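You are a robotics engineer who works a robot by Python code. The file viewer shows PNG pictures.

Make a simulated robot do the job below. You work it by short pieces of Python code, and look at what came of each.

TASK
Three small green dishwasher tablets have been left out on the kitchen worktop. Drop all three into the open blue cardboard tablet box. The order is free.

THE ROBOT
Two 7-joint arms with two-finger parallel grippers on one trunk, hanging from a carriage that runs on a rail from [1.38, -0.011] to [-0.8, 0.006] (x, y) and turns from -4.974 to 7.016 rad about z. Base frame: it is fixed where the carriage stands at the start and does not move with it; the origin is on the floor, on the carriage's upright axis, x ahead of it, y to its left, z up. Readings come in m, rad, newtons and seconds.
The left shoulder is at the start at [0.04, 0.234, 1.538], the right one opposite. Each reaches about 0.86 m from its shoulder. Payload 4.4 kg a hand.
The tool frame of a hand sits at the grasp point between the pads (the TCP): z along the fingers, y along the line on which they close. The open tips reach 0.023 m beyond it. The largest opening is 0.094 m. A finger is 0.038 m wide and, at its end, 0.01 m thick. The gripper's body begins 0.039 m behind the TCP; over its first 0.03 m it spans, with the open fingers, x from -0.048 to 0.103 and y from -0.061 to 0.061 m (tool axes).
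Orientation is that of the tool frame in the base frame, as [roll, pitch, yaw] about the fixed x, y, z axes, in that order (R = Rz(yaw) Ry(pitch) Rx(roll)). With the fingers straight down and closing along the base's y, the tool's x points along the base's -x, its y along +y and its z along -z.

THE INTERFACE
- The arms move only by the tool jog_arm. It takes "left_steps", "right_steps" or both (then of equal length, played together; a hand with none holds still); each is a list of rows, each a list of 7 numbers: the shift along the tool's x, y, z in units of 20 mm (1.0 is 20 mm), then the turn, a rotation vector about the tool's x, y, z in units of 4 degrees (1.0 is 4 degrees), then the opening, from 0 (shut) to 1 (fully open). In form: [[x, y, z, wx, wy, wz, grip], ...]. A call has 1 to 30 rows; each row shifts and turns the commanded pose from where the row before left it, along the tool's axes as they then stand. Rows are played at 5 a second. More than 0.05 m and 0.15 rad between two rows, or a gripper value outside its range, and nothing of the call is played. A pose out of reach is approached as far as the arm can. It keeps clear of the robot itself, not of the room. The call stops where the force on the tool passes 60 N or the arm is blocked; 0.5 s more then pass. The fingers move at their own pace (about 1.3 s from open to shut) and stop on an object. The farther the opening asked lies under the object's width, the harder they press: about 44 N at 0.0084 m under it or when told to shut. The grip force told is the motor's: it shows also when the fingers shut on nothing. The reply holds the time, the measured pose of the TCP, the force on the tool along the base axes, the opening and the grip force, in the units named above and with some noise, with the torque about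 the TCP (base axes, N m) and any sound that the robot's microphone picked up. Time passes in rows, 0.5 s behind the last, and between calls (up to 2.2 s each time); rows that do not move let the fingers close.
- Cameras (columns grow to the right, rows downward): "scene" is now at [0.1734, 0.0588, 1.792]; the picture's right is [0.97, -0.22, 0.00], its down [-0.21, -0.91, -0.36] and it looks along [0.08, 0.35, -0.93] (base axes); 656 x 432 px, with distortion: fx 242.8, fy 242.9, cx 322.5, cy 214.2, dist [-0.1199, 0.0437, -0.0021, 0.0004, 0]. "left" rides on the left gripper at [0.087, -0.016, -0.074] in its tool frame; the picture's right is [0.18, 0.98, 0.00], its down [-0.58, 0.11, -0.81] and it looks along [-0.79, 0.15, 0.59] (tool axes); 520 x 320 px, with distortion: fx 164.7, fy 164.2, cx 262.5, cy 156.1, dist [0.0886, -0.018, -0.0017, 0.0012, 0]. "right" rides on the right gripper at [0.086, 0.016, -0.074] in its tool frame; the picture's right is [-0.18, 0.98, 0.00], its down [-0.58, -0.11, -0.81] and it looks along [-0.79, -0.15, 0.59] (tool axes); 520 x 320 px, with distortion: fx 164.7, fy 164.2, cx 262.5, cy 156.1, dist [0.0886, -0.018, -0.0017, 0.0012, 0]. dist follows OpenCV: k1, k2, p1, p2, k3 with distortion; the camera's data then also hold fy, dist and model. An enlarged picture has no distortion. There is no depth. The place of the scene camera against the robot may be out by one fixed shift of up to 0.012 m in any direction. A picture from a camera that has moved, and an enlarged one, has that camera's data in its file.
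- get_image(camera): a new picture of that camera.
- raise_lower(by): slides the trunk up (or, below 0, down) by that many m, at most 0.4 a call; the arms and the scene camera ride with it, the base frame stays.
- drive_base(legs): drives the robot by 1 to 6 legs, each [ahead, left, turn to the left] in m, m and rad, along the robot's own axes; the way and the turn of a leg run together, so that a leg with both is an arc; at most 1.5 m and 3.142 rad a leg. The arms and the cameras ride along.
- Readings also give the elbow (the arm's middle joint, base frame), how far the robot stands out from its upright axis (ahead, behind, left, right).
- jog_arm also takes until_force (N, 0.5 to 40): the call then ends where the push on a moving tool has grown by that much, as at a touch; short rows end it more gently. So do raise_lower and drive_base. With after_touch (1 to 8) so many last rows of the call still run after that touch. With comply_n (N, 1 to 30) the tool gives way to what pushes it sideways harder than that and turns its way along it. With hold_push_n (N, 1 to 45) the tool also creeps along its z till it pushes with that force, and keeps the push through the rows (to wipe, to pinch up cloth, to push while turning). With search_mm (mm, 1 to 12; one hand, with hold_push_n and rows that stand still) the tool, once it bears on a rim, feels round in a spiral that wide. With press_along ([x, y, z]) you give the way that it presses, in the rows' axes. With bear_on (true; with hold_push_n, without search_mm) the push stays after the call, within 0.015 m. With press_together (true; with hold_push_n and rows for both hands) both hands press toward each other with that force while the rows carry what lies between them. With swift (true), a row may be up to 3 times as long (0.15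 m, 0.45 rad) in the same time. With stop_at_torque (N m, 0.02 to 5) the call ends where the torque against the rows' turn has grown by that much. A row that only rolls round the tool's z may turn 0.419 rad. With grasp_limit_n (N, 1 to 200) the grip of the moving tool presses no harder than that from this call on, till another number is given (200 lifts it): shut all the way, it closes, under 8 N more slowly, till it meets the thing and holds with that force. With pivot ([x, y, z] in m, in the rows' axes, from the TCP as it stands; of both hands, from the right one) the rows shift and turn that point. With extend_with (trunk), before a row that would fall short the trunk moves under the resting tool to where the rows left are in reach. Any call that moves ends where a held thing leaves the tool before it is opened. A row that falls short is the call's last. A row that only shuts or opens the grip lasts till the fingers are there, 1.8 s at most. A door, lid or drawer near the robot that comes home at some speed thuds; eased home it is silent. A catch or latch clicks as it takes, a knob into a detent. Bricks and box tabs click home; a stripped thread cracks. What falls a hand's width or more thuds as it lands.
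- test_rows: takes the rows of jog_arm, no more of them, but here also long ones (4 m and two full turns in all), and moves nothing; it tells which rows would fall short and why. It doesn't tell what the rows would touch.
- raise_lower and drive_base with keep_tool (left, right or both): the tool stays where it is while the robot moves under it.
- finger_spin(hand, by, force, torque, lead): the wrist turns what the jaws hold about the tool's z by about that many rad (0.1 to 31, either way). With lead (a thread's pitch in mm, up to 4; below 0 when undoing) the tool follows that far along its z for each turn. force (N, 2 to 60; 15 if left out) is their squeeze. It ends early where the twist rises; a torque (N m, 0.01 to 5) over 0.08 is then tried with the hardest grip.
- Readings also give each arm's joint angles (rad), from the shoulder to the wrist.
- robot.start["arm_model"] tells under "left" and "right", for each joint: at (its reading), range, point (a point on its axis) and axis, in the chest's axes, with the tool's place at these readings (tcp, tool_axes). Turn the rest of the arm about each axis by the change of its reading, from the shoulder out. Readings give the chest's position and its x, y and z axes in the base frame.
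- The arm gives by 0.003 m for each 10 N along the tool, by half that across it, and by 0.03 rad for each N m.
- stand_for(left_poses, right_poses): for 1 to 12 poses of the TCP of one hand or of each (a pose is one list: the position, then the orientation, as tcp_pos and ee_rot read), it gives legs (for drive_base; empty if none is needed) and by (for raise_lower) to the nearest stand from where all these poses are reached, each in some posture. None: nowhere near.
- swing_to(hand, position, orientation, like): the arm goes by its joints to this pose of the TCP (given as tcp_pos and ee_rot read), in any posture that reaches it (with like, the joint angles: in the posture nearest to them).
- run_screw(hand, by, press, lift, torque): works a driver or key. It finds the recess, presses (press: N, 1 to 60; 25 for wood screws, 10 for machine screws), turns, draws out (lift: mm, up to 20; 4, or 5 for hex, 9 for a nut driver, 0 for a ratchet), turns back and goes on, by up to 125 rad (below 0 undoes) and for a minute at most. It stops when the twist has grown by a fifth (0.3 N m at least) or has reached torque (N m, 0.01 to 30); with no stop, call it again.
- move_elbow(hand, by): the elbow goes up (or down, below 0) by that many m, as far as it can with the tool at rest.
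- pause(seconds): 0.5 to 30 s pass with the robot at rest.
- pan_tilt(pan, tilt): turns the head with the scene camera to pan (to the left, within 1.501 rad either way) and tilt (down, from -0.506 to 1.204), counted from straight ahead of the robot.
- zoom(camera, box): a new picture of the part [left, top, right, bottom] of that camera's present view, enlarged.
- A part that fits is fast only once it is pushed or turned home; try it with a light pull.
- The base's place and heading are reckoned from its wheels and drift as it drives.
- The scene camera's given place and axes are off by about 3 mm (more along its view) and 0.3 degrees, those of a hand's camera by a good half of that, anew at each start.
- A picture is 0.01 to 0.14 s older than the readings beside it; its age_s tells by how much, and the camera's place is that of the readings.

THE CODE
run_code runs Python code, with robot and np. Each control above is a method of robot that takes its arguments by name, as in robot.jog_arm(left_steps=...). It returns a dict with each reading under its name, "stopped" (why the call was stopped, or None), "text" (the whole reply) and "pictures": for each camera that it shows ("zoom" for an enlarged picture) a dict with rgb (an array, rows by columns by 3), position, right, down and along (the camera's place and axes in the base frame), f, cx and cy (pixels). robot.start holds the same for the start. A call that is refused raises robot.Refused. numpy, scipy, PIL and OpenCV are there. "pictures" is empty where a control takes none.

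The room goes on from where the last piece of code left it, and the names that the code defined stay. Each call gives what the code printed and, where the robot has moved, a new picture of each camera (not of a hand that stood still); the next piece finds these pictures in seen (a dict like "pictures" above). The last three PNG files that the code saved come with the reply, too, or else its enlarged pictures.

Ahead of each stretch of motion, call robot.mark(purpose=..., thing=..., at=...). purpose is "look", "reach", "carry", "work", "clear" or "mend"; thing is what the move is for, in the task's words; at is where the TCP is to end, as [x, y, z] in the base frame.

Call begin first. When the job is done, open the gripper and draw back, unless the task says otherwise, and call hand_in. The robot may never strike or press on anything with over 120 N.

Request:
begin()

```text
The code runs in /workdir/runs/start0.
t: 0.0
left_tcp_pos: [0.3784, 0.5154, 1.3633]
left_ee_rot: [-3.141, 0.001, 3.141]
left_contact_force: [0.6, -0.7, 0.8]
left_ft_torque: [0.0, 0.04, 0.0]
left_width: 0.0939
left_finger_force: 0.1
left_joint angles: [-0.07, 1.396, 0.176, 1.977, 1.45, -1.735, 0.375]
left_elbow: [0.066, 0.6042, 1.4734]
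right_tcp_pos: [0.5788, 0.0312, 1.3549]
right_ee_rot: [-3.141, -0.002, 3.139]
right_contact_force: [0.1, -0.9, -0.5]
right_ft_torque: [-0.02, -0.02, 0.0]
right_width: 0.0936
right_finger_force: 0.0
right_joint angles: [1.391, 0.113, -1.342, 1.271, -1.805, 1.714, -2.019]
right_elbow: [0.4127, -0.2437, 1.4811]
trunk travel left (down, up): [-0.675, 0.095]
robot x, y, heading: [-0.0026, -0.001, -0.001]
stands out: [0.63, 0.094, 0.676, 0.321]
chest position: [-0.0004, -0.0006, 1.5365]
chest axes: [[1.0, 0.0, 0.0], [0.0, 1.0, 0.0], [0.0, 0.0, 1.0]]
head pan, tilt: [1.346, 1.201]
at 0 s; pictures: scene, right, left
```

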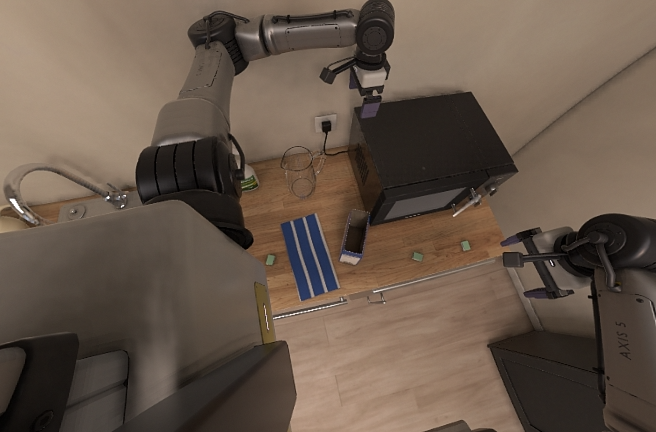

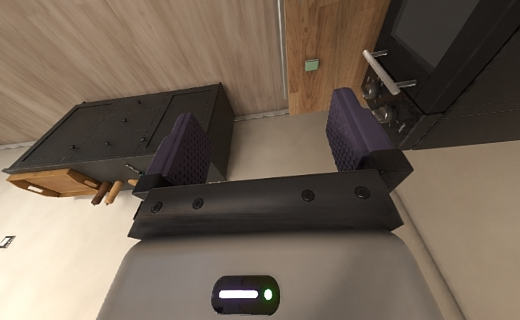

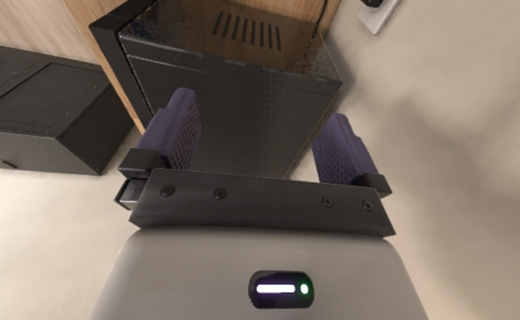

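```python
import numpy as np, json
print(robot.start.keys())
for k,v in robot.start['pictures'].items():
    print(k,{a:(b if a!='rgb' else b.shape) for a,b in v.items()})
print(robot.start['arm_model'])
z1=robot.zoom(camera='scene',box=[240,170,400,310])
z2=robot.zoom(camera='scene',box=[390,190,520,290])
z3=robot.zoom(camera='scene',box=[320,195,395,275])
for z in (z1,z2,z3): print({a:(b if a!='rgb' else b.shape) for a,b in z['pictures']['zoom'].items()})
```

```text
dict_keys(['stopped', 'text', 't', 'left_tcp_pos', 'left_ee_rot', 'left_contact_force', 'left_ft_torque', 'left_width', 'left_finger_force', 'left_joint angles', 'left_elbow', 'right_tcp_pos', 'right_ee_rot', 'right_contact_force', 'right_ft_torque', 'right_width', 'right_finger_force', 'right_joint angles', 'right_elbow', 'trunk travel left (down, up)', 'robot x, y, heading', 'stands out', 'chest position', 'chest axes', 'head pan, tilt', 'pictures', 'arm_model'])
scene {'position': array([0.1734, 0.0588, 1.792 ]), 'right': array([ 0.9748, -0.2229,  0.    ]), 'down': array([-0.2078, -0.9086, -0.3624]), 'along': array([ 0.0808,  0.3532, -0.932 ]), 'f': 242.8, 'cx': 322.5, 'cy': 214.2, 'fy': 242.9, 'dist': array([-0.1199,  0.0437, -0.0021,  0.0004,  0.    ]), 'model': 'radial', 'age_s': 0.049, 'rgb': (432, 656, 3)}
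right {'position': array([0.4918, 0.0473, 1.4293]), 'right': array([ 1.849e-01,  9.827e-01, -5.000e-04]), 'down': array([ 0.5815, -0.1091,  0.8062]), 'along': array([ 0.7922, -0.1495, -0.5916]), 'f': 164.7, 'cx': 262.5, 'cy': 156.1, 'fy': 164.2, 'dist': array([ 0.0886, -0.018 , -0.0017,  0.0012,  0.    ]), 'model': 'radial', 'age_s': 0.044, 'rgb': (320, 520, 3)}
left {'position': array([0.2912, 0.4988, 1.4396]), 'right': array([-0.1824,  0.9832, -0.0011]), 'down': array([0.5807, 0.1086, 0.8069]), 'along': array([ 0.7935,  0.1465, -0.5908]), 'f': 164.7, 'cx': 262.5, 'cy': 156.1, 'fy': 164.2, 'dist': array([ 0.0886, -0.018 , -0.0017,  0.0012,  0.    ]), 'model': 'radial', 'age_s': 0.021, 'rgb': (320, 520, 3)}
{'left': {'at': [-0.06981, 1.39644, 0.17558, 1.97763, 1.45054, -1.73468, 0.37559], 'range': [[-1.15192, 2.96706], [-0.40143, 2.56563], [-2.56563, 2.56563], [0.03491, 2.51327], [-2.86234, 2.86234], [-2.00713, 2.00713], [-3.00197, 3.00197]], 'point': [[0.04, 0.1614, 0.0], [0.04, 0.2344, 0.0], [0.0386, 0.345, -0.0194], [0.0666, 0.6041, -0.0616], [0.1741, 0.5951, -0.0483], [0.3773, 0.515, -0.0122], [0.3773, 0.515, -0.0672]], 'axis': [[0.0, -1.0, 0.0], [0.9976, 0.0, -0.0697], [0.0121, -0.9848, 0.1731], [0.1066, -0.1709, -0.9795], [-0.9178, 0.3619, -0.163], [-0.3668, -0.9303, 0.0], [0.0001, -0.0001, 1.0]], 'slides': [False, False, False, False, False, False, False], 'tcp': [0.3773, 0.515, -0.1742], 'tool_axes': [[-1.0, 0.0001, 0.0001], [0.0001, 1.0, 0.0001], [-0.0001, 0.0001, -1.0]]}, 'right': {'at': [1.39173, 0.11292, -1.34198, 1.27112, -1.80432, 1.71356, -2.02004], 'range': [[-1.15192, 2.96706], [-0.40143, 2.56563], [-2.56563, 2.56563], [0.03491, 2.51327], [-2.86234, 2.86234], [-2.00713, 2.00713], [-3.00197, 3.00197]], 'point': [[0.04, -0.1614, 0.0], [0.04, -0.2343, 0.0],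 [0.1499, -0.247, -0.0199], [0.4108, -0.2463, -0.0599], [0.4835, -0.1657, -0.0522], [0.5788, 0.0315, -0.0207], [0.5787, 0.0316, -0.0757]], 'axis': [[0.0, -1.0, 0.0], [-0.1781, 0.0, -0.984], [0.9777, -0.1127, -0.177], [0.1483, -0.2254, 0.9629], [0.4304, 0.8913, 0.1423], [-0.9005, 0.4348, 0.0002], [-0.0002, 0.0, -1.0]], 'slides': [False, False, False, False, False, False, False], 'tcp': [0.5787, 0.0316, -0.1827], 'tool_axes': [[-1.0, 0.0006, 0.0002], [0.0006, 1.0, 0.0], [-0.0002, 0.0, -1.0]]}}
{'position': array([0.1734, 0.0588, 1.792 ]), 'right': array([ 0.9748, -0.2229,  0.    ]), 'down': array([-0.2078, -0.9086, -0.3624]), 'along': array([ 0.0808,  0.3532, -0.932 ]), 'f': 737.4, 'cx': 336.0, 'cy': 136.1, 'age_s': 0.049, 'rgb': (437, 656, 3)}
{'position': array([0.1734, 0.0588, 1.792 ]), 'right': array([ 0.9748, -0.2229,  0.    ]), 'down': array([-0.2078, -0.9086, -0.3624]), 'along': array([ 0.0808,  0.3532, -0.932 ]), 'f': 986.6, 'cx': -243.1, 'cy': 103.4, 'age_s': 0.049, 'rgb': (437, 656, 3)}
{'position': array([0.1734, 0.0588, 1.792 ]), 'right': array([ 0.9748, -0.2229,  0.    ]), 'down': array([-0.2078, -0.9086, -0.3624]), 'along': array([ 0.0808,  0.3532, -0.932 ]), 'f': 1304.8, 'cx': 136.2, 'cy': 104.0, 'age_s': 0.049, 'rgb': (437, 656, 3)}
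at 0 s; pictures: 002_zoom.png, 003_zoom.png, 004_zoom.png
```

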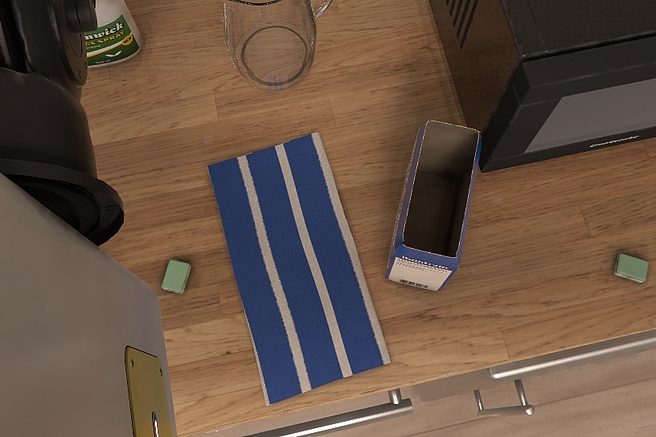

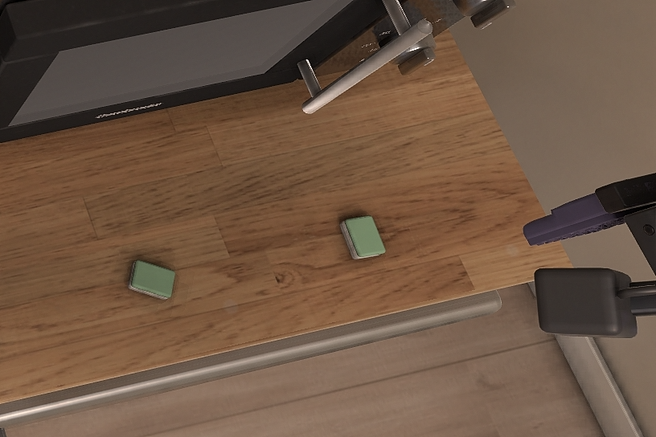

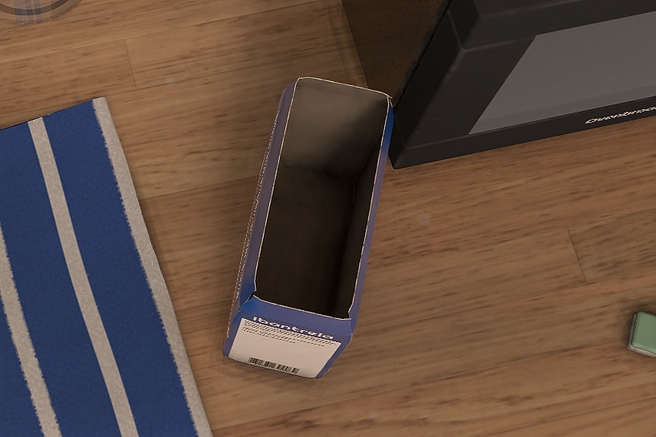

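```python
import cv2
from PIL import Image
from scipy.spatial.transform import Rotation as Rot
def ray(p,u,v):
    if 'dist' in p and p.get('dist') is not None:
        K=np.array([[p['f'],0,p['cx']],[0,p.get('fy',p['f']),p['cy']],[0,0,1]])
        x,y=cv2.undistortPointsIter(np.array([[[u,v]]],float),K,np.array(p['dist'],float),None,None,(3,100,1e-9))[0,0]
    else:
        x,y=(u-p['cx'])/p['f'],(v-p['cy'])/p['f']
    d=x*np.array(p['right'])+y*np.array(p['down'])+np.array(p['along'])
    return np.array(p['position']),d/np.linalg.norm(d)
def onz(p,u,v,z):
    o,d=ray(p,u,v); return o+d*(z-o[2])/d[2]
def tri(*rs):
    A=np.zeros((3,3));b=np.zeros(3)
    for o,d in rs:
        M=np.eye(3)-np.outer(d,d);A+=M;b+=M@o
    x=np.linalg.solve(A,b)
    return x,[np.linalg.norm(np.cross(x-o,d)) for o,d in rs]
def proj(p,X):
    X=np.array(X,float)-p['position']
    c=np.array([X@p['right'],X@p['down'],X@p['along']])
    if 'dist' in p:
        K=np.array([[p['f'],0,p['cx']],[0,p.get('fy',p['f']),p['cy']],[0,0,1]])
        return cv2.projectPoints(c[None],np.zeros(3),np.zeros(3),K,np.array(p['dist'],float))[0][0,0]
    return np.array([p['f']*c[0]/c[2]+p['cx'],p['f']*c[1]/c[2]+p['cy']])
Z=lambda cam,box: robot.zoom(camera=cam,box=box)['pictures']['zoom']
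zA=Z('scene',[445,231,487,259])
zR=Z('right',[281,45,341,85])
zB=Z('scene',[397,243,439,271])
def green(p):
    a=p['rgb'].astype(int)
    m=((a[...,1]>a[...,0]+6)&(a[...,1]>a[...,2]+10)&(a[...,1]>70)).astype(np.uint8)
    m=cv2.morphologyEx(m,cv2.MORPH_OPEN,np.ones((3,3),np.uint8))
    cs,_=cv2.findContours(m,cv2.RETR_EXTERNAL,cv2.CHAIN_APPROX_NONE)
    return sorted(cs,key=cv2.contourArea,reverse=True)
def cen(c):
    M=cv2.moments(c);return M['m10']/M['m00'],M['m01']/M['m00']
a=cen(green(zA)[0]);r=cen(green(zR)[0]);print(a,r)
print(tri(ray(zA,*a),ray(zR,*r)))
```

```text
(324.52016184149375, 221.57449629568876) (266.780566051187, 162.78869323447637)
(array([0.76423429, 0.14429417, 0.90754223]), [np.float64(0.0016411794734311224), np.float64(0.0016411794734311556)])
at 0 s; pictures: 005_zoom.png, 006_zoom.png, 007_zoom.png
```

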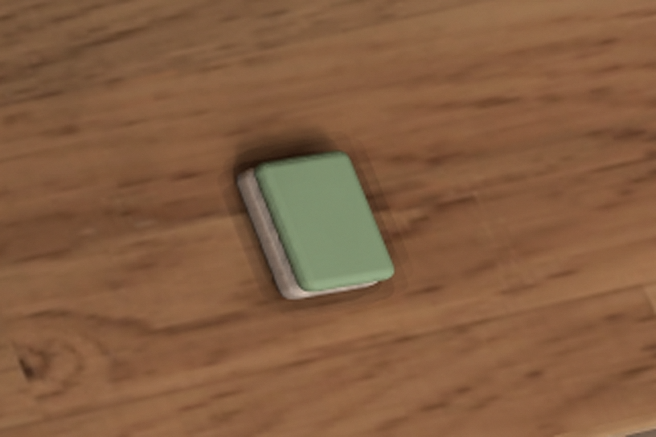

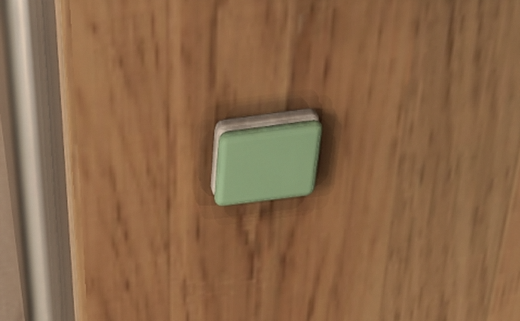

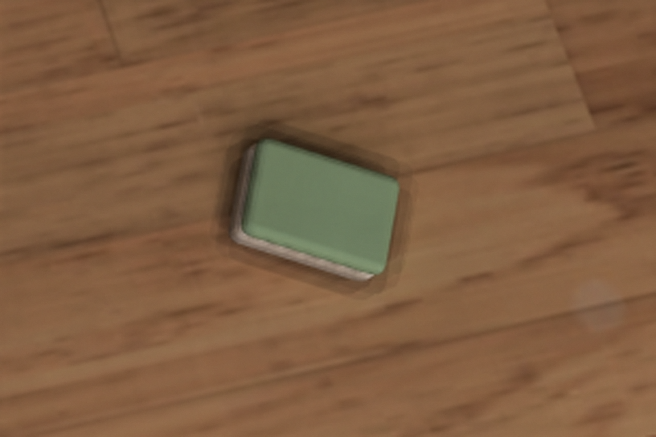

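```python
np.set_printoptions(precision=4,suppress=True)
zC=Z('scene',[250,246,292,274])
P1=z1['pictures']['zoom'];P2=z2['pictures']['zoom'];P3=z3['pictures']['zoom']
def rect(p,z,i=0):
    c=green(p)[i][:,0,:]
    pts=np.array([onz(p,u,v,z)[:2] for u,v in c])
    (cx,cy),(w,h),ang=cv2.minAreaRect((pts*1000).astype(np.float32))
    if w<h: w,h,ang=h,w,ang+90
    return np.array([cx/1000,cy/1000]),round(w,1),round(h,1),round((ang+90)%180-90,1)
for n,p in (('A',zA),('Ar',zR),('B',zB),('C',zC)): print(n,rect(p,0.91))
print('box bottom',[onz(P3,*q,0.895) for q in [(224,355),(319,379)]])
for z in (1.0,1.03,1.06):
    print(z,'rim',[onz(P3,*q,z) for q in [(299,77),(391,96),(349,319),(254,295)]])
print('micro foot',onz(P3,394,168,0.905))
print('edge',onz(P1,180,433,0.895),onz(P1,650,328,0.895),onz(P2,565,275,0.895),onz(P2,445,30,0.895))
zm=Z('scene',[335,80,535,230])
zl=Z('left',[60,0,380,200])
zr2=Z('right',[260,0,460,160])
```

```text
A (array([0.7613, 0.1429]), 35.2, 26.3, 86.9)
Ar (array([0.7644, 0.1451]), 36.4, 26.7, 86.7)
B (array([0.5586, 0.149 ]), 35.2, 25.4, -31.1)
C (array([0.0229, 0.2612]), 35.4, 25.5, 64.2)
box bottom [array([0.2687, 0.2051, 0.895 ]), array([0.3278, 0.1749, 0.895 ])]
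1.0 rim [array([0.3505, 0.3537, 1.    ]), array([0.4055, 0.3273, 1.    ]), array([0.3375, 0.1923, 1.    ]), array([0.2847, 0.2197, 1.    ])]
1.03 rim [array([0.3438, 0.3425, 1.03  ]), array([0.3967, 0.3172, 1.03  ]), array([0.3313, 0.1872, 1.03  ]), array([0.2805, 0.2136, 1.03  ])]
1.06 rim [array([0.3371, 0.3313, 1.06  ]), array([0.3879, 0.307 , 1.06  ]), array([0.3251, 0.1822, 1.06  ]), array([0.2762, 0.2075, 1.06  ])]
micro foot [0.4192 0.3059 0.905 ]
edge [-0.0006  0.0875  0.895 ] [0.5595 0.0779 0.895 ] [0.9334 0.0702 0.895 ] [0.9426 0.3218 0.895 ]
at 0 s; pictures: 009_zoom.png, 010_zoom.png, 011_zoom.png
```

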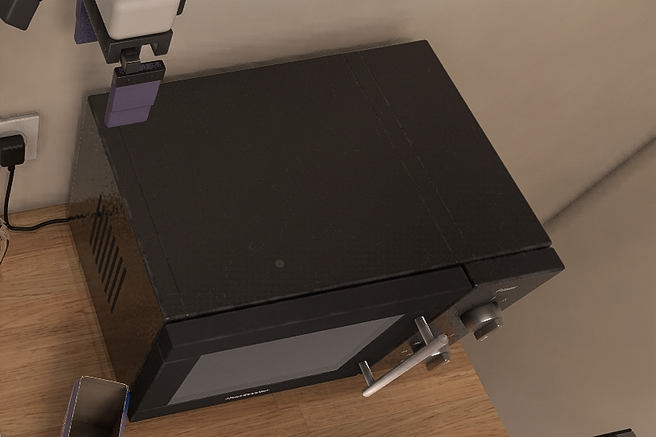

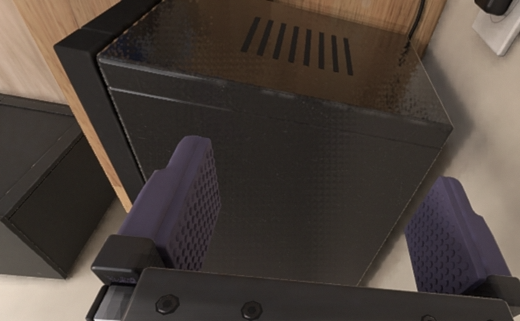

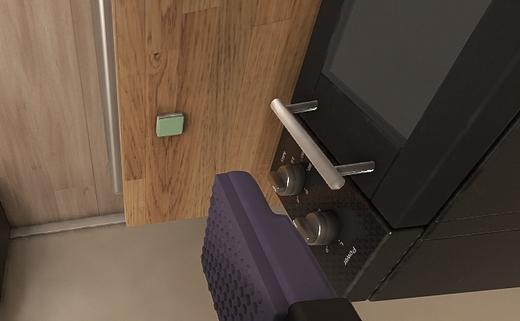

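```python
print('back top',tri(ray(zm,89,96),ray(zl,453,128)))
print('front top',tri(ray(zm,166,323),ray(zl,99,58)))
print('door top',tri(ray(zm,165,362),ray(zl,54,46)))
print('handle top',tri(ray(zm,444,340),ray(zr2,338,183)))
print('handle bot',tri(ray(zm,366,394),ray(zr2,276,103)))
print('knot',tri(ray(P2,283,277),ray(zr2,157,60)))
print('right top',tri(ray(zm,565,267),ray(zr2,389,230)))
for z in (0.88,0.9,0.92): print(z,onz(zr2,126,226,z),onz(zr2,112,5,z),onz(P2,565,275,z),onz(P2,300,333,z))
import inspect
print([m for m in dir(robot) if not m.startswith('_')])
full=robot.get_image(camera='scene')['pictures']['scene']
Image.fromarray(full['rgb']).resize((1312,864),Image.LANCZOS).save('full.png')
```

```text
back top (array([0.4308, 0.6712, 1.1497]), [np.float64(0.001845483044391117), np.float64(0.0018454830443911006)])
front top (array([0.4172, 0.3298, 1.1712]), [np.float64(0.0019005221323118886), np.float64(0.0019005221323118414)])
door top (array([0.412 , 0.2916, 1.162 ]), [np.float64(0.008070119236374726), np.float64(0.008070119236374742)])
handle top (array([0.7211, 0.2546, 1.1417]), [np.float64(0.0022156579295668135), np.float64(0.0022156579295668746)])
handle bot (array([0.7243, 0.2564, 0.9721]), [np.float64(0.00293430271060025), np.float64(0.002934302710600266)])
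knot (array([0.6827, 0.1267, 0.8936]), [np.float64(0.0008219777378135044), np.float64(0.0008219777378135381)])
right top (array([0.7352, 0.258 , 1.2432]), [np.float64(0.03274965867587762), np.float64(0.0327496586758778)])
0.88 [0.9628 0.073  0.88  ] [0.6201 0.0754 0.88  ] [0.9461 0.0703 0.88  ] [0.684  0.0759 0.88  ]
0.9 [0.9456 0.072  0.9   ] [0.6155 0.0744 0.9   ] [0.9292 0.0701 0.9   ] [0.6728 0.0755 0.9   ]
0.92 [0.9285 0.0711 0.92  ] [0.6108 0.0734 0.92  ] [0.9122 0.0698 0.92  ] [0.6616 0.0751 0.92  ]
['Refused', 'start']
at 0 s; pictures: full.png
```

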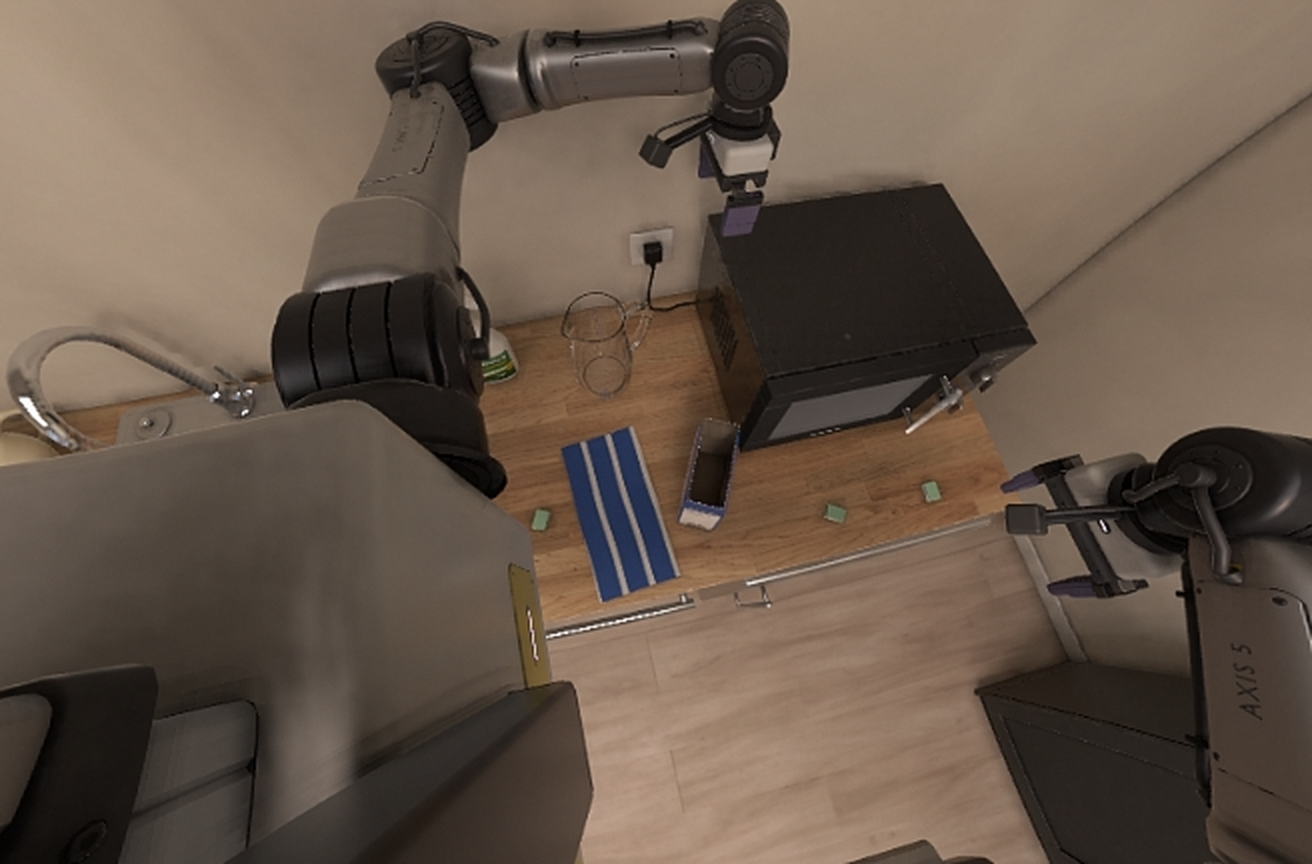

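```python
zj=Z('scene',[215,125,350,215])
zb=Z('scene',[328,203,382,269])
print('jug base',onz(full,302,187,0.9),'rim',[onz(full,298,158,z) for z in (1.05,1.1,1.15)])
print('spray base',onz(full,248,187,0.9))
print('wall',onz(full,270,160,0.897),onz(full,330,149,0.897))
AM=robot.start['arm_model']
def fk(side,q):
    m=AM[side];R=np.eye(3);t=np.zeros(3);pts=[];axs=[]
    for i in range(7):
        p=np.array(m['point'][i]);a=np.array(m['axis'][i]);a=a/np.linalg.norm(a)
        pts.append(R@p+t);axs.append(R@a)
        Ri=Rot.from_rotvec(a*(q[i]-m['at'][i])).as_matrix()
        t=R@(p-Ri@p)+t;R=R@Ri
    return R@np.array(m['tcp'])+t,R@np.array(m['tool_axes']).T,np.array(pts),np.array(axs)
def ikstep(side,q,p,Rm,n=30):
    q=np.array(q,float);rg=np.array(AM[side]['range'])
    for _ in range(n):
        x,Rc,pts,axs=fk(side,q)
        e=np.r_[p-x,Rot.from_matrix(Rm@Rc.T).as_rotvec()*0.3]
        J=np.r_[np.cross(axs,x-pts).T,axs.T*0.3]
        q=np.clip(q+J.T@np.linalg.solve(J@J.T+1e-4*np.eye(6),e),rg[:,0]+.02,rg[:,1]-.02)
        if np.linalg.norm(e)<1e-4:break
    return q,np.linalg.norm(e)
def Rdown(deg):  # tool y at heading deg, fingers down
    a=np.radians(deg);y=np.array([np.cos(a),np.sin(a),0]);z=np.array([0,0,-1.]);return np.c_[np.cross(y,z),y,z]
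def sim(side,q,wps,base=(0,0,1.5365)):
    Rb=Rot.from_euler('z',base[1],degrees=True).as_matrix();tb=np.array([base[0],0,base[2]])
    x,Rc,_,_=fk(side,q);x=Rb@x+tb;Rc=Rb@Rc
    for p,deg in wps:
        p=np.array(p);R1=Rdown(deg);rv=Rot.from_matrix(R1@Rc.T).as_rotvec()
        for s in np.linspace(0,1,16)[1:]:
            q,e=ikstep(side,q,Rb.T@(x+(p-x)*s-tb),Rb.T@Rot.from_rotvec(rv*s).as_matrix()@Rc)
        x,Rc=p,R1
        print(side,p,deg,'err %.4f'%e,'q',np.round(q,2),'elbow',np.round(Rb@fk(side,q)[2][3]+tb,3))
    return q
ql=sim('left',AM['left']['at'],[((0.2,0.36,1.2),77),((0.03,0.262,1.02),64),((0.023,0.261,0.92),64),((0.05,0.255,1.02),64),((0.2,0.245,1.11),64),((0.326,0.242,1.10),64),((0.326,0.242,1.05),64)])
for base in ((0.25,45,1.5365),(0.25,60,1.5365),(0.3,70,1.5365)):
    print(base)
    sim('right',AM['right']['at'],[((0.579,0.031,1.355),90),((0.75,0.13,1.03),87),((0.763,0.144,0.92),87),((0.55,0.13,1.1),75),((0.326,0.242,1.10),64),((0.326,0.242,1.05),64),((0.559,0.149,0.92),59)],base)
```

```text
jug base [0.195  0.5331 0.9   ] rim [array([0.1998, 0.573 , 1.05  ]), array([0.198 , 0.5383, 1.1   ]), array([0.1962, 0.5037, 1.15  ])]
spray base [-0.0254  0.5847  0.9   ]
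wall [0.0835 0.6973 0.897 ] [0.3529 0.6939 0.897 ]
left [0.2  0.36 1.2 ] 77 err 0.0261 q [-0.68  0.93  0.2   2.49  0.83 -1.68  0.42] elbow [-0.074  0.539  1.348]
left [0.03  0.262 1.02 ] 64 err 0.0000 q [-0.95  0.63 -0.36  2.27  0.04 -1.19  0.24] elbow [-0.193  0.447  1.333]
left [0.023 0.261 0.92 ] 64 err 0.0001 q [-0.81  0.54 -0.43  1.92  0.03 -0.98  0.2 ] elbow [-0.178  0.415  1.289]
left [0.05  0.255 1.02 ] 64 err 0.0001 q [-0.88  0.62 -0.37  2.27  0.07 -1.24  0.23] elbow [-0.183  0.441  1.316]
left [0.2   0.245 1.11 ] 64 err 0.0000 q [-0.43  0.58 -0.32  2.42  0.35 -1.78  0.19] elbow [-0.067  0.43   1.234]
left [0.326 0.242 1.1  ] 64 err 0.0000 q [-0.07  0.48 -0.35  2.13  0.44 -1.85  0.1 ] elbow [0.046 0.398 1.199]
left [0.326 0.242 1.05 ] 64 err 0.0000 q [-0.1   0.47 -0.38  2.    0.39 -1.71  0.06] elbow [0.036 0.393 1.196]
(0.25, 45, 1.5365)
right [0.579 0.031 1.355] 90 err 0.0934 q [ 1.12  1.02 -1.18  2.49 -1.67  1.78 -0.72] elbow [ 0.803 -0.208  1.451]
right [0.75 0.13 1.03] 87 err 0.0000 q [ 0.77  0.78 -1.43  1.6  -2.17  1.18 -1.4 ] elbow [ 0.759 -0.165  1.333]
right [0.763 0.144 0.92 ] 87 err 0.0000 q [ 0.69  0.57 -1.45  1.15 -2.16  0.96 -1.59] elbow [ 0.72  -0.11   1.283]
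right [0.55 0.13 1.1 ] 75 err 0.0000 q [ 0.65  0.66 -1.44  2.12 -2.41  1.56 -0.67] elbow [ 0.726 -0.144  1.288]
right [0.326 0.242 1.1  ] 64 err 0.0000 q [ 0.54  0.01 -1.52  1.81 -2.59  1.8  -0.26] elbow [0.56  0.019 1.215]
right [0.326 0.242 1.05 ] 64 err 0.0000 q [ 0.5   0.02 -1.56  1.69 -2.63  1.67 -0.3 ] elbow [0.555 0.009 1.208]
right [0.559 0.149 0.92 ] 59 err 0.0000 q [ 0.51  0.48 -1.49  1.53 -2.55  1.16 -0.59] elbow [ 0.667 -0.119  1.235]
(0.25, 60, 1.5365)
right [0.579 0.031 1.355] 90 err 0.1909 q [ 1.01  1.54 -1.13  2.49 -1.7   1.56 -0.71] elbow [ 0.817 -0.233  1.526]
right [0.75 0.13 1.03] 87 err 0.0000 q [ 0.66  1.09 -1.44  1.78 -2.18  1.01 -1.2 ] elbow [ 0.811 -0.131  1.379]
right [0.763 0.144 0.92 ] 87 err 0.0000 q [ 0.59  0.86 -1.48  1.36 -2.16  0.82 -1.34] elbow [ 0.777 -0.084  1.316]
right [0.55 0.13 1.1 ] 75 err 0.0000 q [ 0.56  0.89 -1.43  2.27 -2.47  1.47 -0.46] elbow [ 0.779 -0.096  1.319]
right [0.326 0.242 1.1  ] 64 err 0.0000 q [ 0.53  0.17 -1.46  1.94 -2.58  1.79 -0.06] elbow [0.599 0.067 1.216]
right [0.326 0.242 1.05 ] 64 err 0.0000 q [ 0.5   0.18 -1.49  1.81 -2.63  1.66 -0.11] elbow [0.595 0.056 1.209]
right [0.559 0.149 0.92 ] 59 err 0.0000 q [ 0.42  0.68 -1.47  1.67 -2.59  1.1  -0.35] elbow [ 0.721 -0.076  1.255]
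(0.3, 70, 1.5365)
right [0.579 0.031 1.355] 90 err 0.3833 q [ 1.09  2.45 -1.26  2.49 -1.63  1.21 -1.02] elbow [ 0.699 -0.353  1.67 ]
right [0.75 0.13 1.03] 87 err 0.0000 q [ 0.68  1.22 -1.66  1.97 -2.35  0.9  -0.82] elbow [ 0.888 -0.069  1.412]
right [0.763 0.144 0.92 ] 87 err 0.0001 q [ 0.59  1.   -1.7   1.56 -2.33  0.7  -0.9 ] elbow [ 0.857 -0.027  1.345]
right [0.55 0.13 1.1 ] 75 err 0.0000 q [ 0.57  0.91 -1.59  2.37 -2.59  1.47 -0.13] elbow [ 0.84  -0.009  1.321]
right [0.326 0.242 1.1  ] 64 err 0.0000 q [ 0.56  0.17 -1.51  1.95 -2.56  1.78  0.17] elbow [0.633 0.136 1.221]
right [0.326 0.242 1.05 ] 64 err 0.0000 q [ 0.53  0.17 -1.55  1.83 -2.61  1.65  0.13] elbow [0.631 0.124 1.214]
right [0.559 0.149 0.92 ] 59 err 0.0000 q [ 0.41  0.72 -1.59  1.77 -2.69  1.08 -0.01] elbow [ 0.785 -0.007  1.259]
at 0 s; pictures: 013_zoom.png, 014_zoom.png
```

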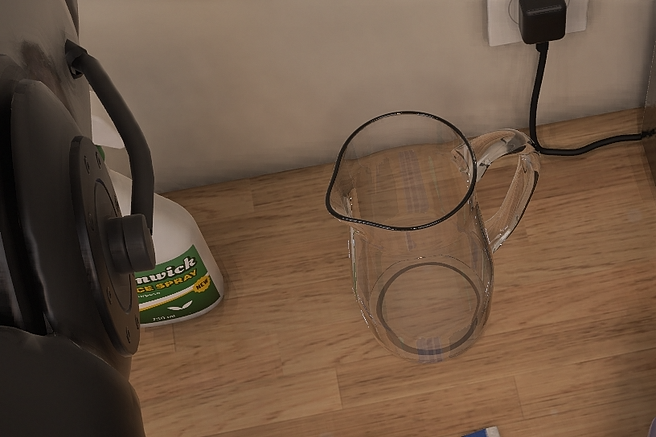

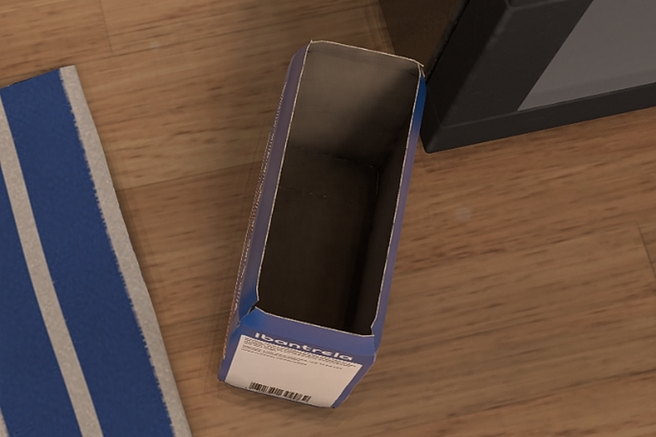

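```python
from scipy.interpolate import CubicSpline, PchipInterpolator
last=robot.start
def pose(side,r=None):
    r=r or last
    return np.array(r[side+'_tcp_pos']),Rot.from_euler('xyz',r[side+'_ee_rot']).as_matrix()
def path(p0,R0,wps,R1,g0,g1,step=0.035,n=None,rot_span=(0,1),g_span=(0,1)):
    P=np.array([p0]+[np.array(w,float) for w in wps])
    d=np.r_[0,np.cumsum(np.linalg.norm(np.diff(P,axis=0),axis=1))]
    sp=PchipInterpolator(d,P) if len(P)>2 else (lambda s: P[0]+np.outer(np.atleast_1d(s)/d[-1],P[1]-P[0]))
    rv=Rot.from_matrix(R1@R0.T).as_rotvec()
    if n is None: n=int(max(3,np.ceil(d[-1]/step*1.3),np.ceil(np.linalg.norm(rv)/0.1*1.3/(rot_span[1]-rot_span[0]))))
    t=(np.arange(n)+.5)/n; v=np.minimum(1,np.minimum(t,1-t)/0.23); s=np.cumsum(v)/v.sum()
    X=sp(s*d[-1]); out=[]
    for x,si in zip(X,s):
        a=np.clip((si-rot_span[0])/(rot_span[1]-rot_span[0]),0,1); b=np.clip((si-g_span[0])/(g_span[1]-g_span[0]),0,1)
        out.append((x,Rot.from_rotvec(rv*a).as_matrix()@R0,g0+(g1-g0)*b))
    return out
def rows(p,R,pts):
    o=[]
    for x,Rn,g in pts:
        o.append([float(v) for v in np.r_[R.T@(x-p)/0.02,np.degrees(Rot.from_matrix(R.T@Rn).as_rotvec())/4,g]]);p,R=x,Rn
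    return o
p0,R0=pose('left')
pts=path(p0,R0,[(0.28,0.41,1.21),(0.16,0.32,1.10),(0.06,0.272,1.04),(0.026,0.262,1.0)],Rdown(64.2),1,0.62)
rw=rows(p0,R0,pts);print(len(rw))
for x,_,g in pts: print(x,round(g,2))
print(robot.test_rows(left_steps=rw)['text'])
```

```text
22
[0.3771 0.5137 1.3606] 1.0
[0.3733 0.5086 1.3526] 0.99
[0.3666 0.5    1.3394] 0.98
[0.3569 0.4881 1.3212] 0.96
[0.3435 0.4729 1.2984] 0.94
[0.3276 0.4558 1.2735] 0.92
[0.3108 0.4389 1.2494] 0.9
[0.2931 0.4221 1.2262] 0.88
[0.2747 0.4053 1.2038] 0.85
[0.255  0.3882 1.1822] 0.83
[0.234  0.3711 1.1613] 0.81
[0.2117 0.3542 1.1411] 0.79
[0.1886 0.338  1.1218] 0.77
[0.1646 0.3228 1.1034] 0.74
[0.139  0.3081 1.0867] 0.72
[0.1109 0.2937 1.0718] 0.7
[0.083  0.2809 1.0564] 0.68
[0.0602 0.2721 1.0402] 0.66
[0.0445 0.2669 1.0242] 0.64
[0.034  0.2639 1.011 ] 0.63
[0.028  0.2624 1.0028] 0.62
[0.026 0.262 1.   ] 0.62
every row is in reach
at 0 s; pictures: scene
```

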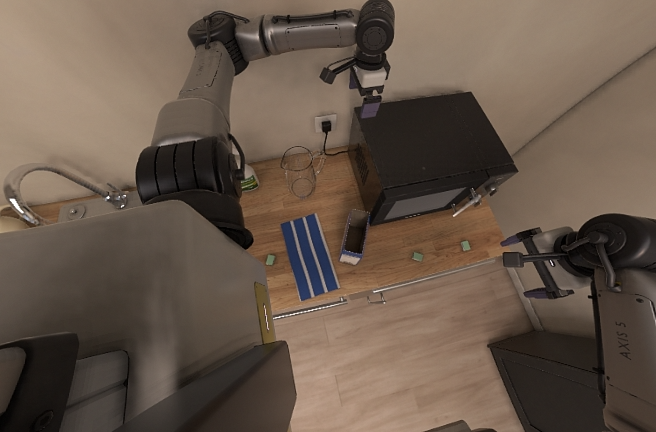

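```python
robot.mark(purpose='reach',thing='green dishwasher tablet (left one)',at=[0.023,0.261,0.926])
last=robot.jog_arm(left_steps=rw);print(last['text'])
L1=last['pictures']['left']
uv=proj(L1,[0.023,0.261,0.912]);print(uv)
zL=Z('left',[max(0,uv[0]-60),max(0,uv[1]-40),max(0,uv[0]-60)+120,max(0,uv[1]-40)+80])
```

```text
t: 4.8
left_tcp_pos: [0.0263, 0.2613, 1.0004]
left_ee_rot: [3.137, 0.002, 2.698]
left_contact_force: [-0.5, 0.7, 0.1]
left_ft_torque: [0.03, -0.01, -0.03]
left_width: 0.059
left_finger_force: 0.1
left_joint angles: [-0.873, 0.71, -0.483, 2.197, 0.012, -1.134, 0.386]
left_elbow: [-0.1666, 0.4668, 1.3276]
right_tcp_pos: [0.5787, 0.0311, 1.3548]
right_ee_rot: [-3.141, -0.002, 3.139]
right_contact_force: [-0.4, 0.4, -0.2]
right_ft_torque: [0.01, -0.03, 0.02]
right_width: 0.0936
right_finger_force: 0.0
right_joint angles: [1.391, 0.113, -1.342, 1.271, -1.805, 1.714, -2.019]
right_elbow: [0.4127, -0.2437, 1.4811]
left joints allow a turn about the tool's z of: [4.712, -2.269]
trunk travel left (down, up): [-0.675, 0.095]
robot x, y, heading: [-0.0026, -0.001, -0.001]
stands out: [0.63, 0.246, 0.549, 0.321]
chest position: [-0.0005, -0.0007, 1.5365]
chest axes: [[1.0, 0.0, -0.0001], [0.0, 1.0, -0.0001], [0.0001, 0.0001, 1.0]]
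head pan, tilt: [1.346, 1.201]
Traceback (most recent call last):
  File "code7", line 4, in <module>
    L1=last['pictures']['left']
       ~~~~~~~~~~~~~~~~^^^^^^^^
KeyError: 'left'
at 5 s; pictures: scene, left
```

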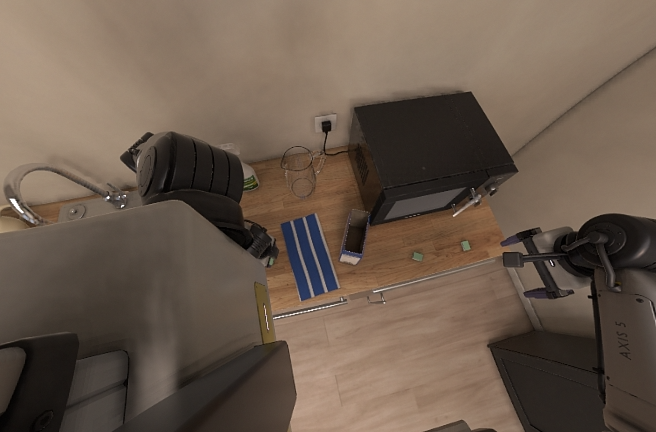

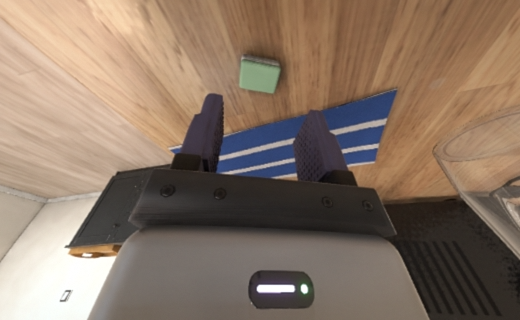

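```python
L1=seen['left']
zL=Z('left',[212,44,308,104])
c=cen(green(zL)[0]);c0=cen(green(zC)[0])
print(tri(ray(zL,*c),ray(zC,*c0)))
for z in (0.90,0.905,0.91,0.915,0.92): print(z,rect(zL,z),rect(zC,z))
zT=Z('left',[300,60,460,190])
print('towel corner',tri(ray(L1,398,90),ray(P1,208,165)),tri(ray(L1,376,162),ray(P1,317,132)),tri(ray(L1,169,148),ray(P1,268,405)))
```

```text
(array([0.0234, 0.2587, 0.9163]), [np.float64(0.0010677021453310627), np.float64(0.0010677021453310623)])
0.9 (array([0.0327, 0.2551]), 41.5, 30.6, 64.3) (array([0.0212, 0.2635]), 35.8, 25.8, 64.2)
0.905 (array([0.0301, 0.2559]), 40.3, 29.8, 64.3) (array([0.0221, 0.2624]), 35.6, 25.7, 64.2)
0.91 (array([0.0274, 0.2567]), 39.1, 28.9, 64.3) (array([0.0229, 0.2612]), 35.4, 25.5, 64.2)
0.915 (array([0.0248, 0.2574]), 37.9, 28.0, 64.3) (array([0.0238, 0.2601]), 35.2, 25.4, 64.2)
0.92 (array([0.0221, 0.2582]), 36.8, 27.2, 64.3) (array([0.0246, 0.2589]), 35.0, 25.2, 64.2)
towel corner (array([0.0827, 0.3933, 0.9097]), [np.float64(0.0022423301948945877), np.float64(0.002242330194894517)]) (array([0.2266, 0.4069, 0.9113]), [np.float64(0.00326012701620094), np.float64(0.003260127016200988)]) (array([0.1014, 0.0924, 0.9115]), [np.float64(0.0023345454447694946), np.float64(0.0023345454447694586)])
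at 5 s; pictures: 019_zoom.png, 020_zoom.png
```

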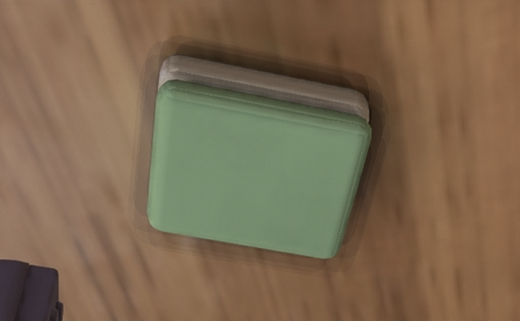

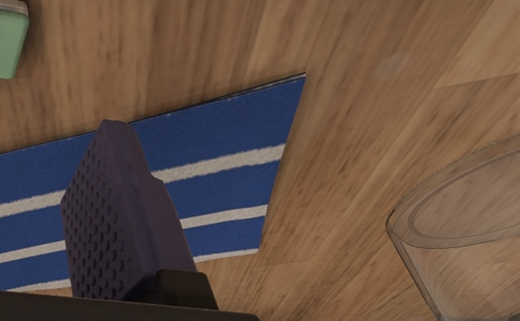

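```python
def go(side,wps,deg,g0,g1,extra=(),kw={},**k):
    global last
    p0,R0=pose(side)
    pts=path(p0,R0,wps,Rdown(deg),g0,g1,**k)
    pts+= [(pts[-1][0],pts[-1][1],g) for g in extra]
    last=robot.jog_arm(**{side+'_steps':rows(p0,R0,pts)},**kw)
    print(last['stopped'],'\n'.join(l for l in last['text'].split('\n') if l.startswith(side) or not l.startswith(('left','right','chest a','head','trunk','stands'))))
robot.mark(purpose='reach',thing='green dishwasher tablet (left one)',at=[0.0212,0.2585,0.937])
go('left',[(0.0212,0.2585,0.937)],64.3,0.62,0.62,n=6)
zL2=Z('left',[200,85,328,165])
c2=cen(green(zL2)[0])
print(tri(ray(zL,*c),ray(zL2,*c2)))
for z in (0.915,0.92,0.925,0.93): print(z,rect(zL,z),rect(zL2,z))
```

```text
None t: 6.4
left_tcp_pos: [0.0208, 0.2578, 0.9474]
left_ee_rot: [-3.112, 0.006, 2.689]
left_contact_force: [0.3, 3.1, 30.2]
left_ft_torque: [-0.92, 0.27, 0.02]
left_width: 0.0587
left_finger_force: 0.1
left_joint angles: [-0.794, 0.656, -0.525, 2.005, 0.044, -1.009, 0.344]
left_elbow: [-0.1603, 0.45, 1.3026]
left joints allow a turn about the tool's z of: [4.887, -2.269]
robot x, y, heading: [-0.0026, -0.001, -0.001]
chest position: [0.0008, 0.0008, 1.5373]
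(array([-0.019 ,  0.2633,  0.983 ]), [np.float64(0.008287710947480723), np.float64(0.008287710947480702)])
0.915 (array([0.0248, 0.2574]), 37.9, 28.0, 64.3) (array([0.0363, 0.2175]), 10.2, 5.6, -26.2)
0.92 (array([0.0221, 0.2582]), 36.8, 27.2, 64.3) (array([0.0316, 0.2206]), 9.7, 5.4, -26.2)
0.925 (array([0.0195, 0.259 ]), 35.6, 26.3, 64.3) (array([0.0269, 0.2236]), 9.2, 5.1, -26.2)
0.93 (array([0.0168, 0.2598]), 34.4, 25.4, 64.3) (array([0.0223, 0.2267]), 8.8, 4.8, -26.2)
at 6 s; pictures: scene, left, 022_zoom.png
```

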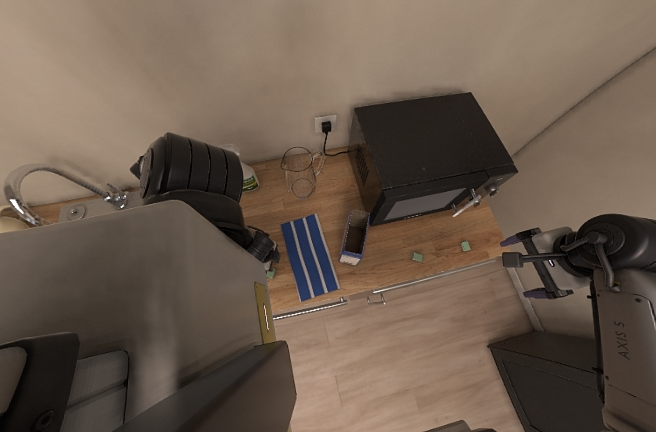

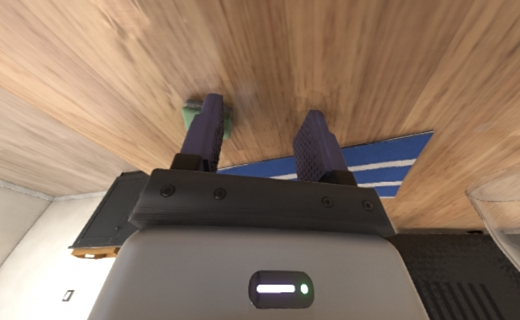

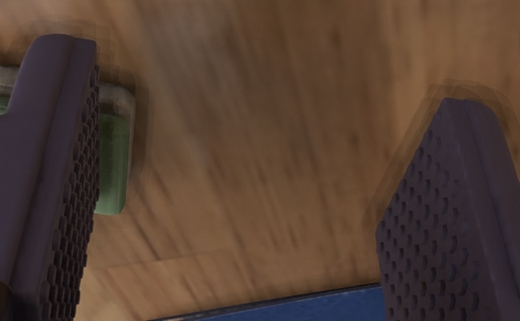

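```python
print(last['text'])
zL3=Z('left',[165,85,261,145])
zC2=Z('scene',[250,256,292,284])
```

```text
t: 6.4
left_tcp_pos: [0.0208, 0.2578, 0.9474]
left_ee_rot: [-3.112, 0.006, 2.689]
left_contact_force: [0.3, 3.1, 30.2]
left_ft_torque: [-0.92, 0.27, 0.02]
left_width: 0.0587
left_finger_force: 0.1
left_joint angles: [-0.794, 0.656, -0.525, 2.005, 0.044, -1.009, 0.344]
left_elbow: [-0.1603, 0.45, 1.3026]
right_tcp_pos: [0.5789, 0.0332, 1.3541]
right_ee_rot: [3.141, -0.002, 3.139]
right_contact_force: [0.0, -0.6, 0.1]
right_ft_torque: [0.02, 0.02, -0.01]
right_width: 0.0936
right_finger_force: 0.1
right_joint angles: [1.391, 0.113, -1.342, 1.271, -1.805, 1.712, -2.021]
right_elbow: [0.4127, -0.2437, 1.4811]
left joints allow a turn about the tool's z of: [4.887, -2.269]
trunk travel left (down, up): [-0.675, 0.095]
robot x, y, heading: [-0.0026, -0.001, -0.001]
stands out: [0.63, 0.241, 0.534, 0.32]
chest position: [0.0008, 0.0008, 1.5373]
chest axes: [[1.0, 0.0, 0.0001], [0.0, 1.0, 0.0012], [-0.0001, -0.0012, 1.0]]
head pan, tilt: [1.346, 1.201]
at 6 s; pictures: 024_zoom.png, 025_zoom.png
```

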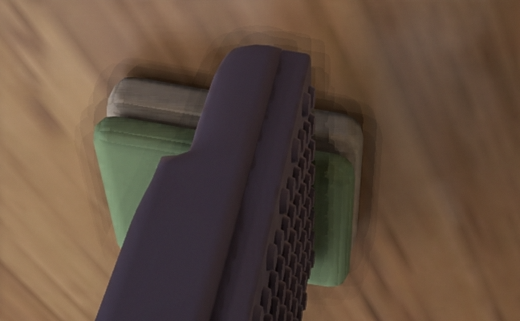

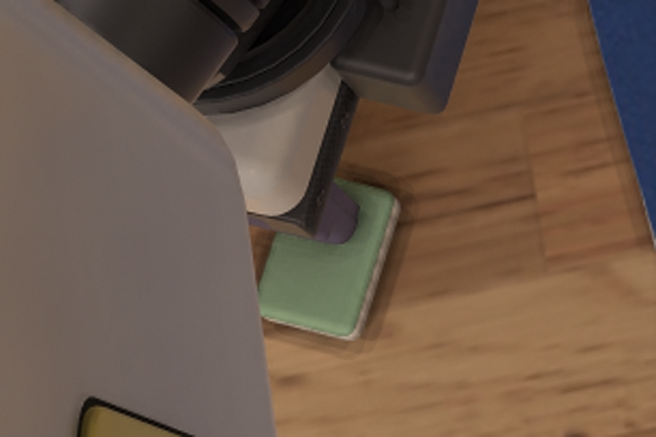

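```python
cs=[onz(zL3,*q,0.922) for q in [(92,122),(354,158),(348,290)]];print(cs)
cn=(cs[0]+cs[2])/2;print(cn,np.degrees(np.arctan2(*(cs[1]-cs[0])[1::-1])))
cs2=[onz(zC2,*q,0.922) for q in [(255,316),(355,339),(398,192)]];print(cs2,(cs2[0]+cs2[2])/2)
assert np.linalg.norm(cn[:2]-[0.008,0.222])<0.02
robot.mark(purpose='mend',thing='green dishwasher tablet (left one)',at=[float(cn[0]),float(cn[1]),0.965])
pc,Rc=np.array([0.0212,0.2585,0.937]),Rdown(64.3)
pts=path(pc,Rc,[(0.0212,0.258,0.955),(0.017,0.248,0.967),(cn[0],cn[1],0.966)],Rdown(64.3),0.62,0.72,n=7,g_span=(0.3,1))
last=robot.jog_arm(left_steps=rows(pc,Rc,pts));print(last['text'])
zL4=Z('left',[200,60,328,140])
for z in (0.92,0.922,0.925): print(z,rect(zL4,z))
```

```text
[array([-0.0044,  0.2024,  0.922 ]), array([0.0102, 0.2355, 0.922 ]), array([0.0362, 0.2229, 0.922 ])]
[0.0159 0.2127 0.922 ] 66.11278003815106
[array([0.0005, 0.2034, 0.922 ]), array([0.023 , 0.1927, 0.922 ]), array([0.0383, 0.2247, 0.922 ])] [0.0194 0.214  0.922 ]
t: 8.6
left_tcp_pos: [0.0137, 0.2129, 0.9662]
left_ee_rot: [-3.136, -0.002, 2.686]
left_contact_force: [-0.5, -0.5, 0.3]
left_ft_torque: [0.01, 0.0, -0.02]
left_width: 0.0709
left_finger_force: 0.0
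left_joint angles: [-0.808, 0.565, -0.571, 2.079, -0.082, -1.134, 0.356]
left_elbow: [-0.1808, 0.4184, 1.2966]
right_tcp_pos: [0.5793, 0.0311, 1.3553]
right_ee_rot: [-3.141, -0.002, 3.139]
right_contact_force: [-0.4, -0.4, 0.4]
right_ft_torque: [-0.04, 0.0, 0.04]
right_width: 0.0936
right_finger_force: 0.0
right_joint angles: [1.391, 0.113, -1.342, 1.271, -1.805, 1.714, -2.019]
right_elbow: [0.4127, -0.2437, 1.4811]
left joints allow a turn about the tool's z of: [4.887, -1.92]
trunk travel left (down, up): [-0.675, 0.095]
robot x, y, heading: [-0.0026, -0.001, -0.001]
stands out: [0.63, 0.259, 0.5, 0.321]
chest position: [-0.0001, 0.0005, 1.5367]
chest axes: [[1.0, 0.0, 0.0], [0.0, 1.0, 0.0], [0.0, 0.0, 1.0]]
head pan, tilt: [1.346, 1.201]
0.92 (array([0.0164, 0.2122]), 37.0, 27.8, 63.3)
0.922 (array([0.015 , 0.2126]), 36.4, 27.4, 63.3)
0.925 (array([0.0129, 0.2132]), 35.5, 26.7, 63.3)
at 9 s; pictures: scene, left, 027_zoom.png
```

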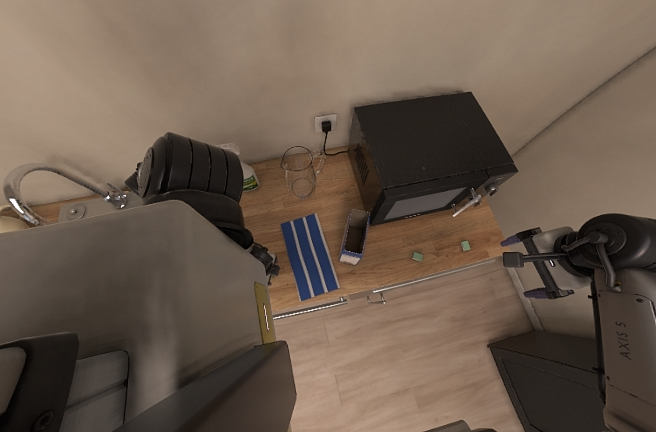

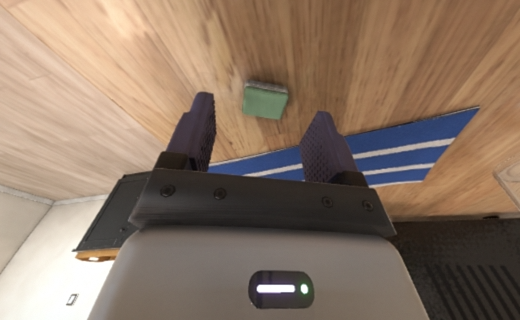

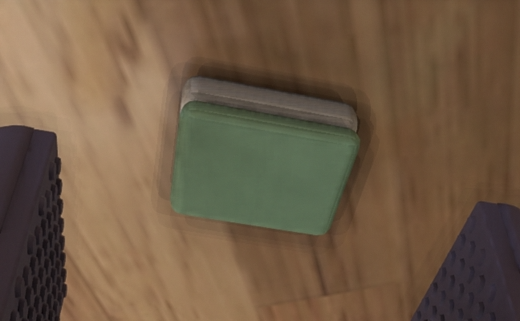

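```python
xa=Rdown(63.3)[:,0]
for z in (0.905,0.908,0.911): print(z,(onz(zL4,272,89,z)-np.array([0.015,0.2126,0]))@xa)
robot.mark(purpose='reach',thing='green dishwasher tablet (left one)',at=[0.015,0.2126,0.936])
go('left',[(0.015,0.2126,0.936)],63.5,0.72,0.66,n=5,kw=dict(until_force=5))
F=np.array(last['left_contact_force'])
im=robot.get_image(camera='left')['pictures']['left']
uv=cen(green(im)[0]);pt=onz(im,*uv,0.922);print(pt)
if last['stopped'] is None and np.linalg.norm(pt[:2]-[0.015,0.2126])<0.008:
    last=robot.jog_arm(left_steps=[[0,0,0,0,0,0,0]],grasp_limit_n=20);print(last['text'])
```

```text
0.905 0.009539817705638231
0.908 0.01122681457521373
0.911 0.01291381144478923
None t: 10.4
left_tcp_pos: [0.0151, 0.213, 0.9365]
left_ee_rot: [-3.136, -0.002, 2.684]
left_contact_force: [1.1, 0.1, -0.4]
left_ft_torque: [0.01, 0.02, 0.0]
left_width: 0.0624
left_finger_force: 0.0
left_joint angles: [-0.764, 0.538, -0.581, 1.972, -0.073, -1.073, 0.346]
left_elbow: [-0.1721, 0.4094, 1.2804]
left joints allow a turn about the tool's z of: [4.887, -1.92]
robot x, y, heading: [-0.0026, -0.001, -0.001]
chest position: [-0.0001, 0.0006, 1.5367]
[0.0117 0.2141 0.922 ]
t: 12.5
left_tcp_pos: [0.0152, 0.2127, 0.9366]
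left_ee_rot: [3.137, -0.004, 2.684]
left_contact_force: [0.7, -0.3, -0.6]
left_mean force: [-0.01, 0.06, 0.03]
left_ft_torque: [0.0, -0.03, 0.01]
left_width: 0.0352
left_finger_force: 21.5
left_joint angles: [-0.764, 0.532, -0.581, 1.972, -0.086, -1.079, 0.347]
left_elbow: [-0.1727, 0.4124, 1.2833]
right_tcp_pos: [0.5793, 0.0312, 1.3552]
right_ee_rot: [-3.141, -0.002, 3.139]
right_contact_force: [0.2, 0.1, 0.2]
right_mean force: [0.03, 0.15, 0.14]
right_ft_torque: [0.01, -0.02, -0.04]
right_width: 0.0936
right_finger_force: 0.0
right_joint angles: [1.391, 0.113, -1.342, 1.271, -1.805, 1.714, -2.019]
right_elbow: [0.4127, -0.2437, 1.4811]
left joints allow a turn about the tool's z of: [4.887, -1.92]
trunk travel left (down, up): [-0.675, 0.095]
robot x, y, heading: [-0.0026, -0.001, -0.001]
stands out: [0.63, 0.253, 0.489, 0.321]
chest position: [-0.0001, 0.0005, 1.5367]
chest axes: [[1.0, 0.0, 0.0], [0.0, 1.0, 0.0], [0.0, 0.0, 1.0]]
head pan, tilt: [1.346, 1.201]
at 13 s; pictures: scene, left
```

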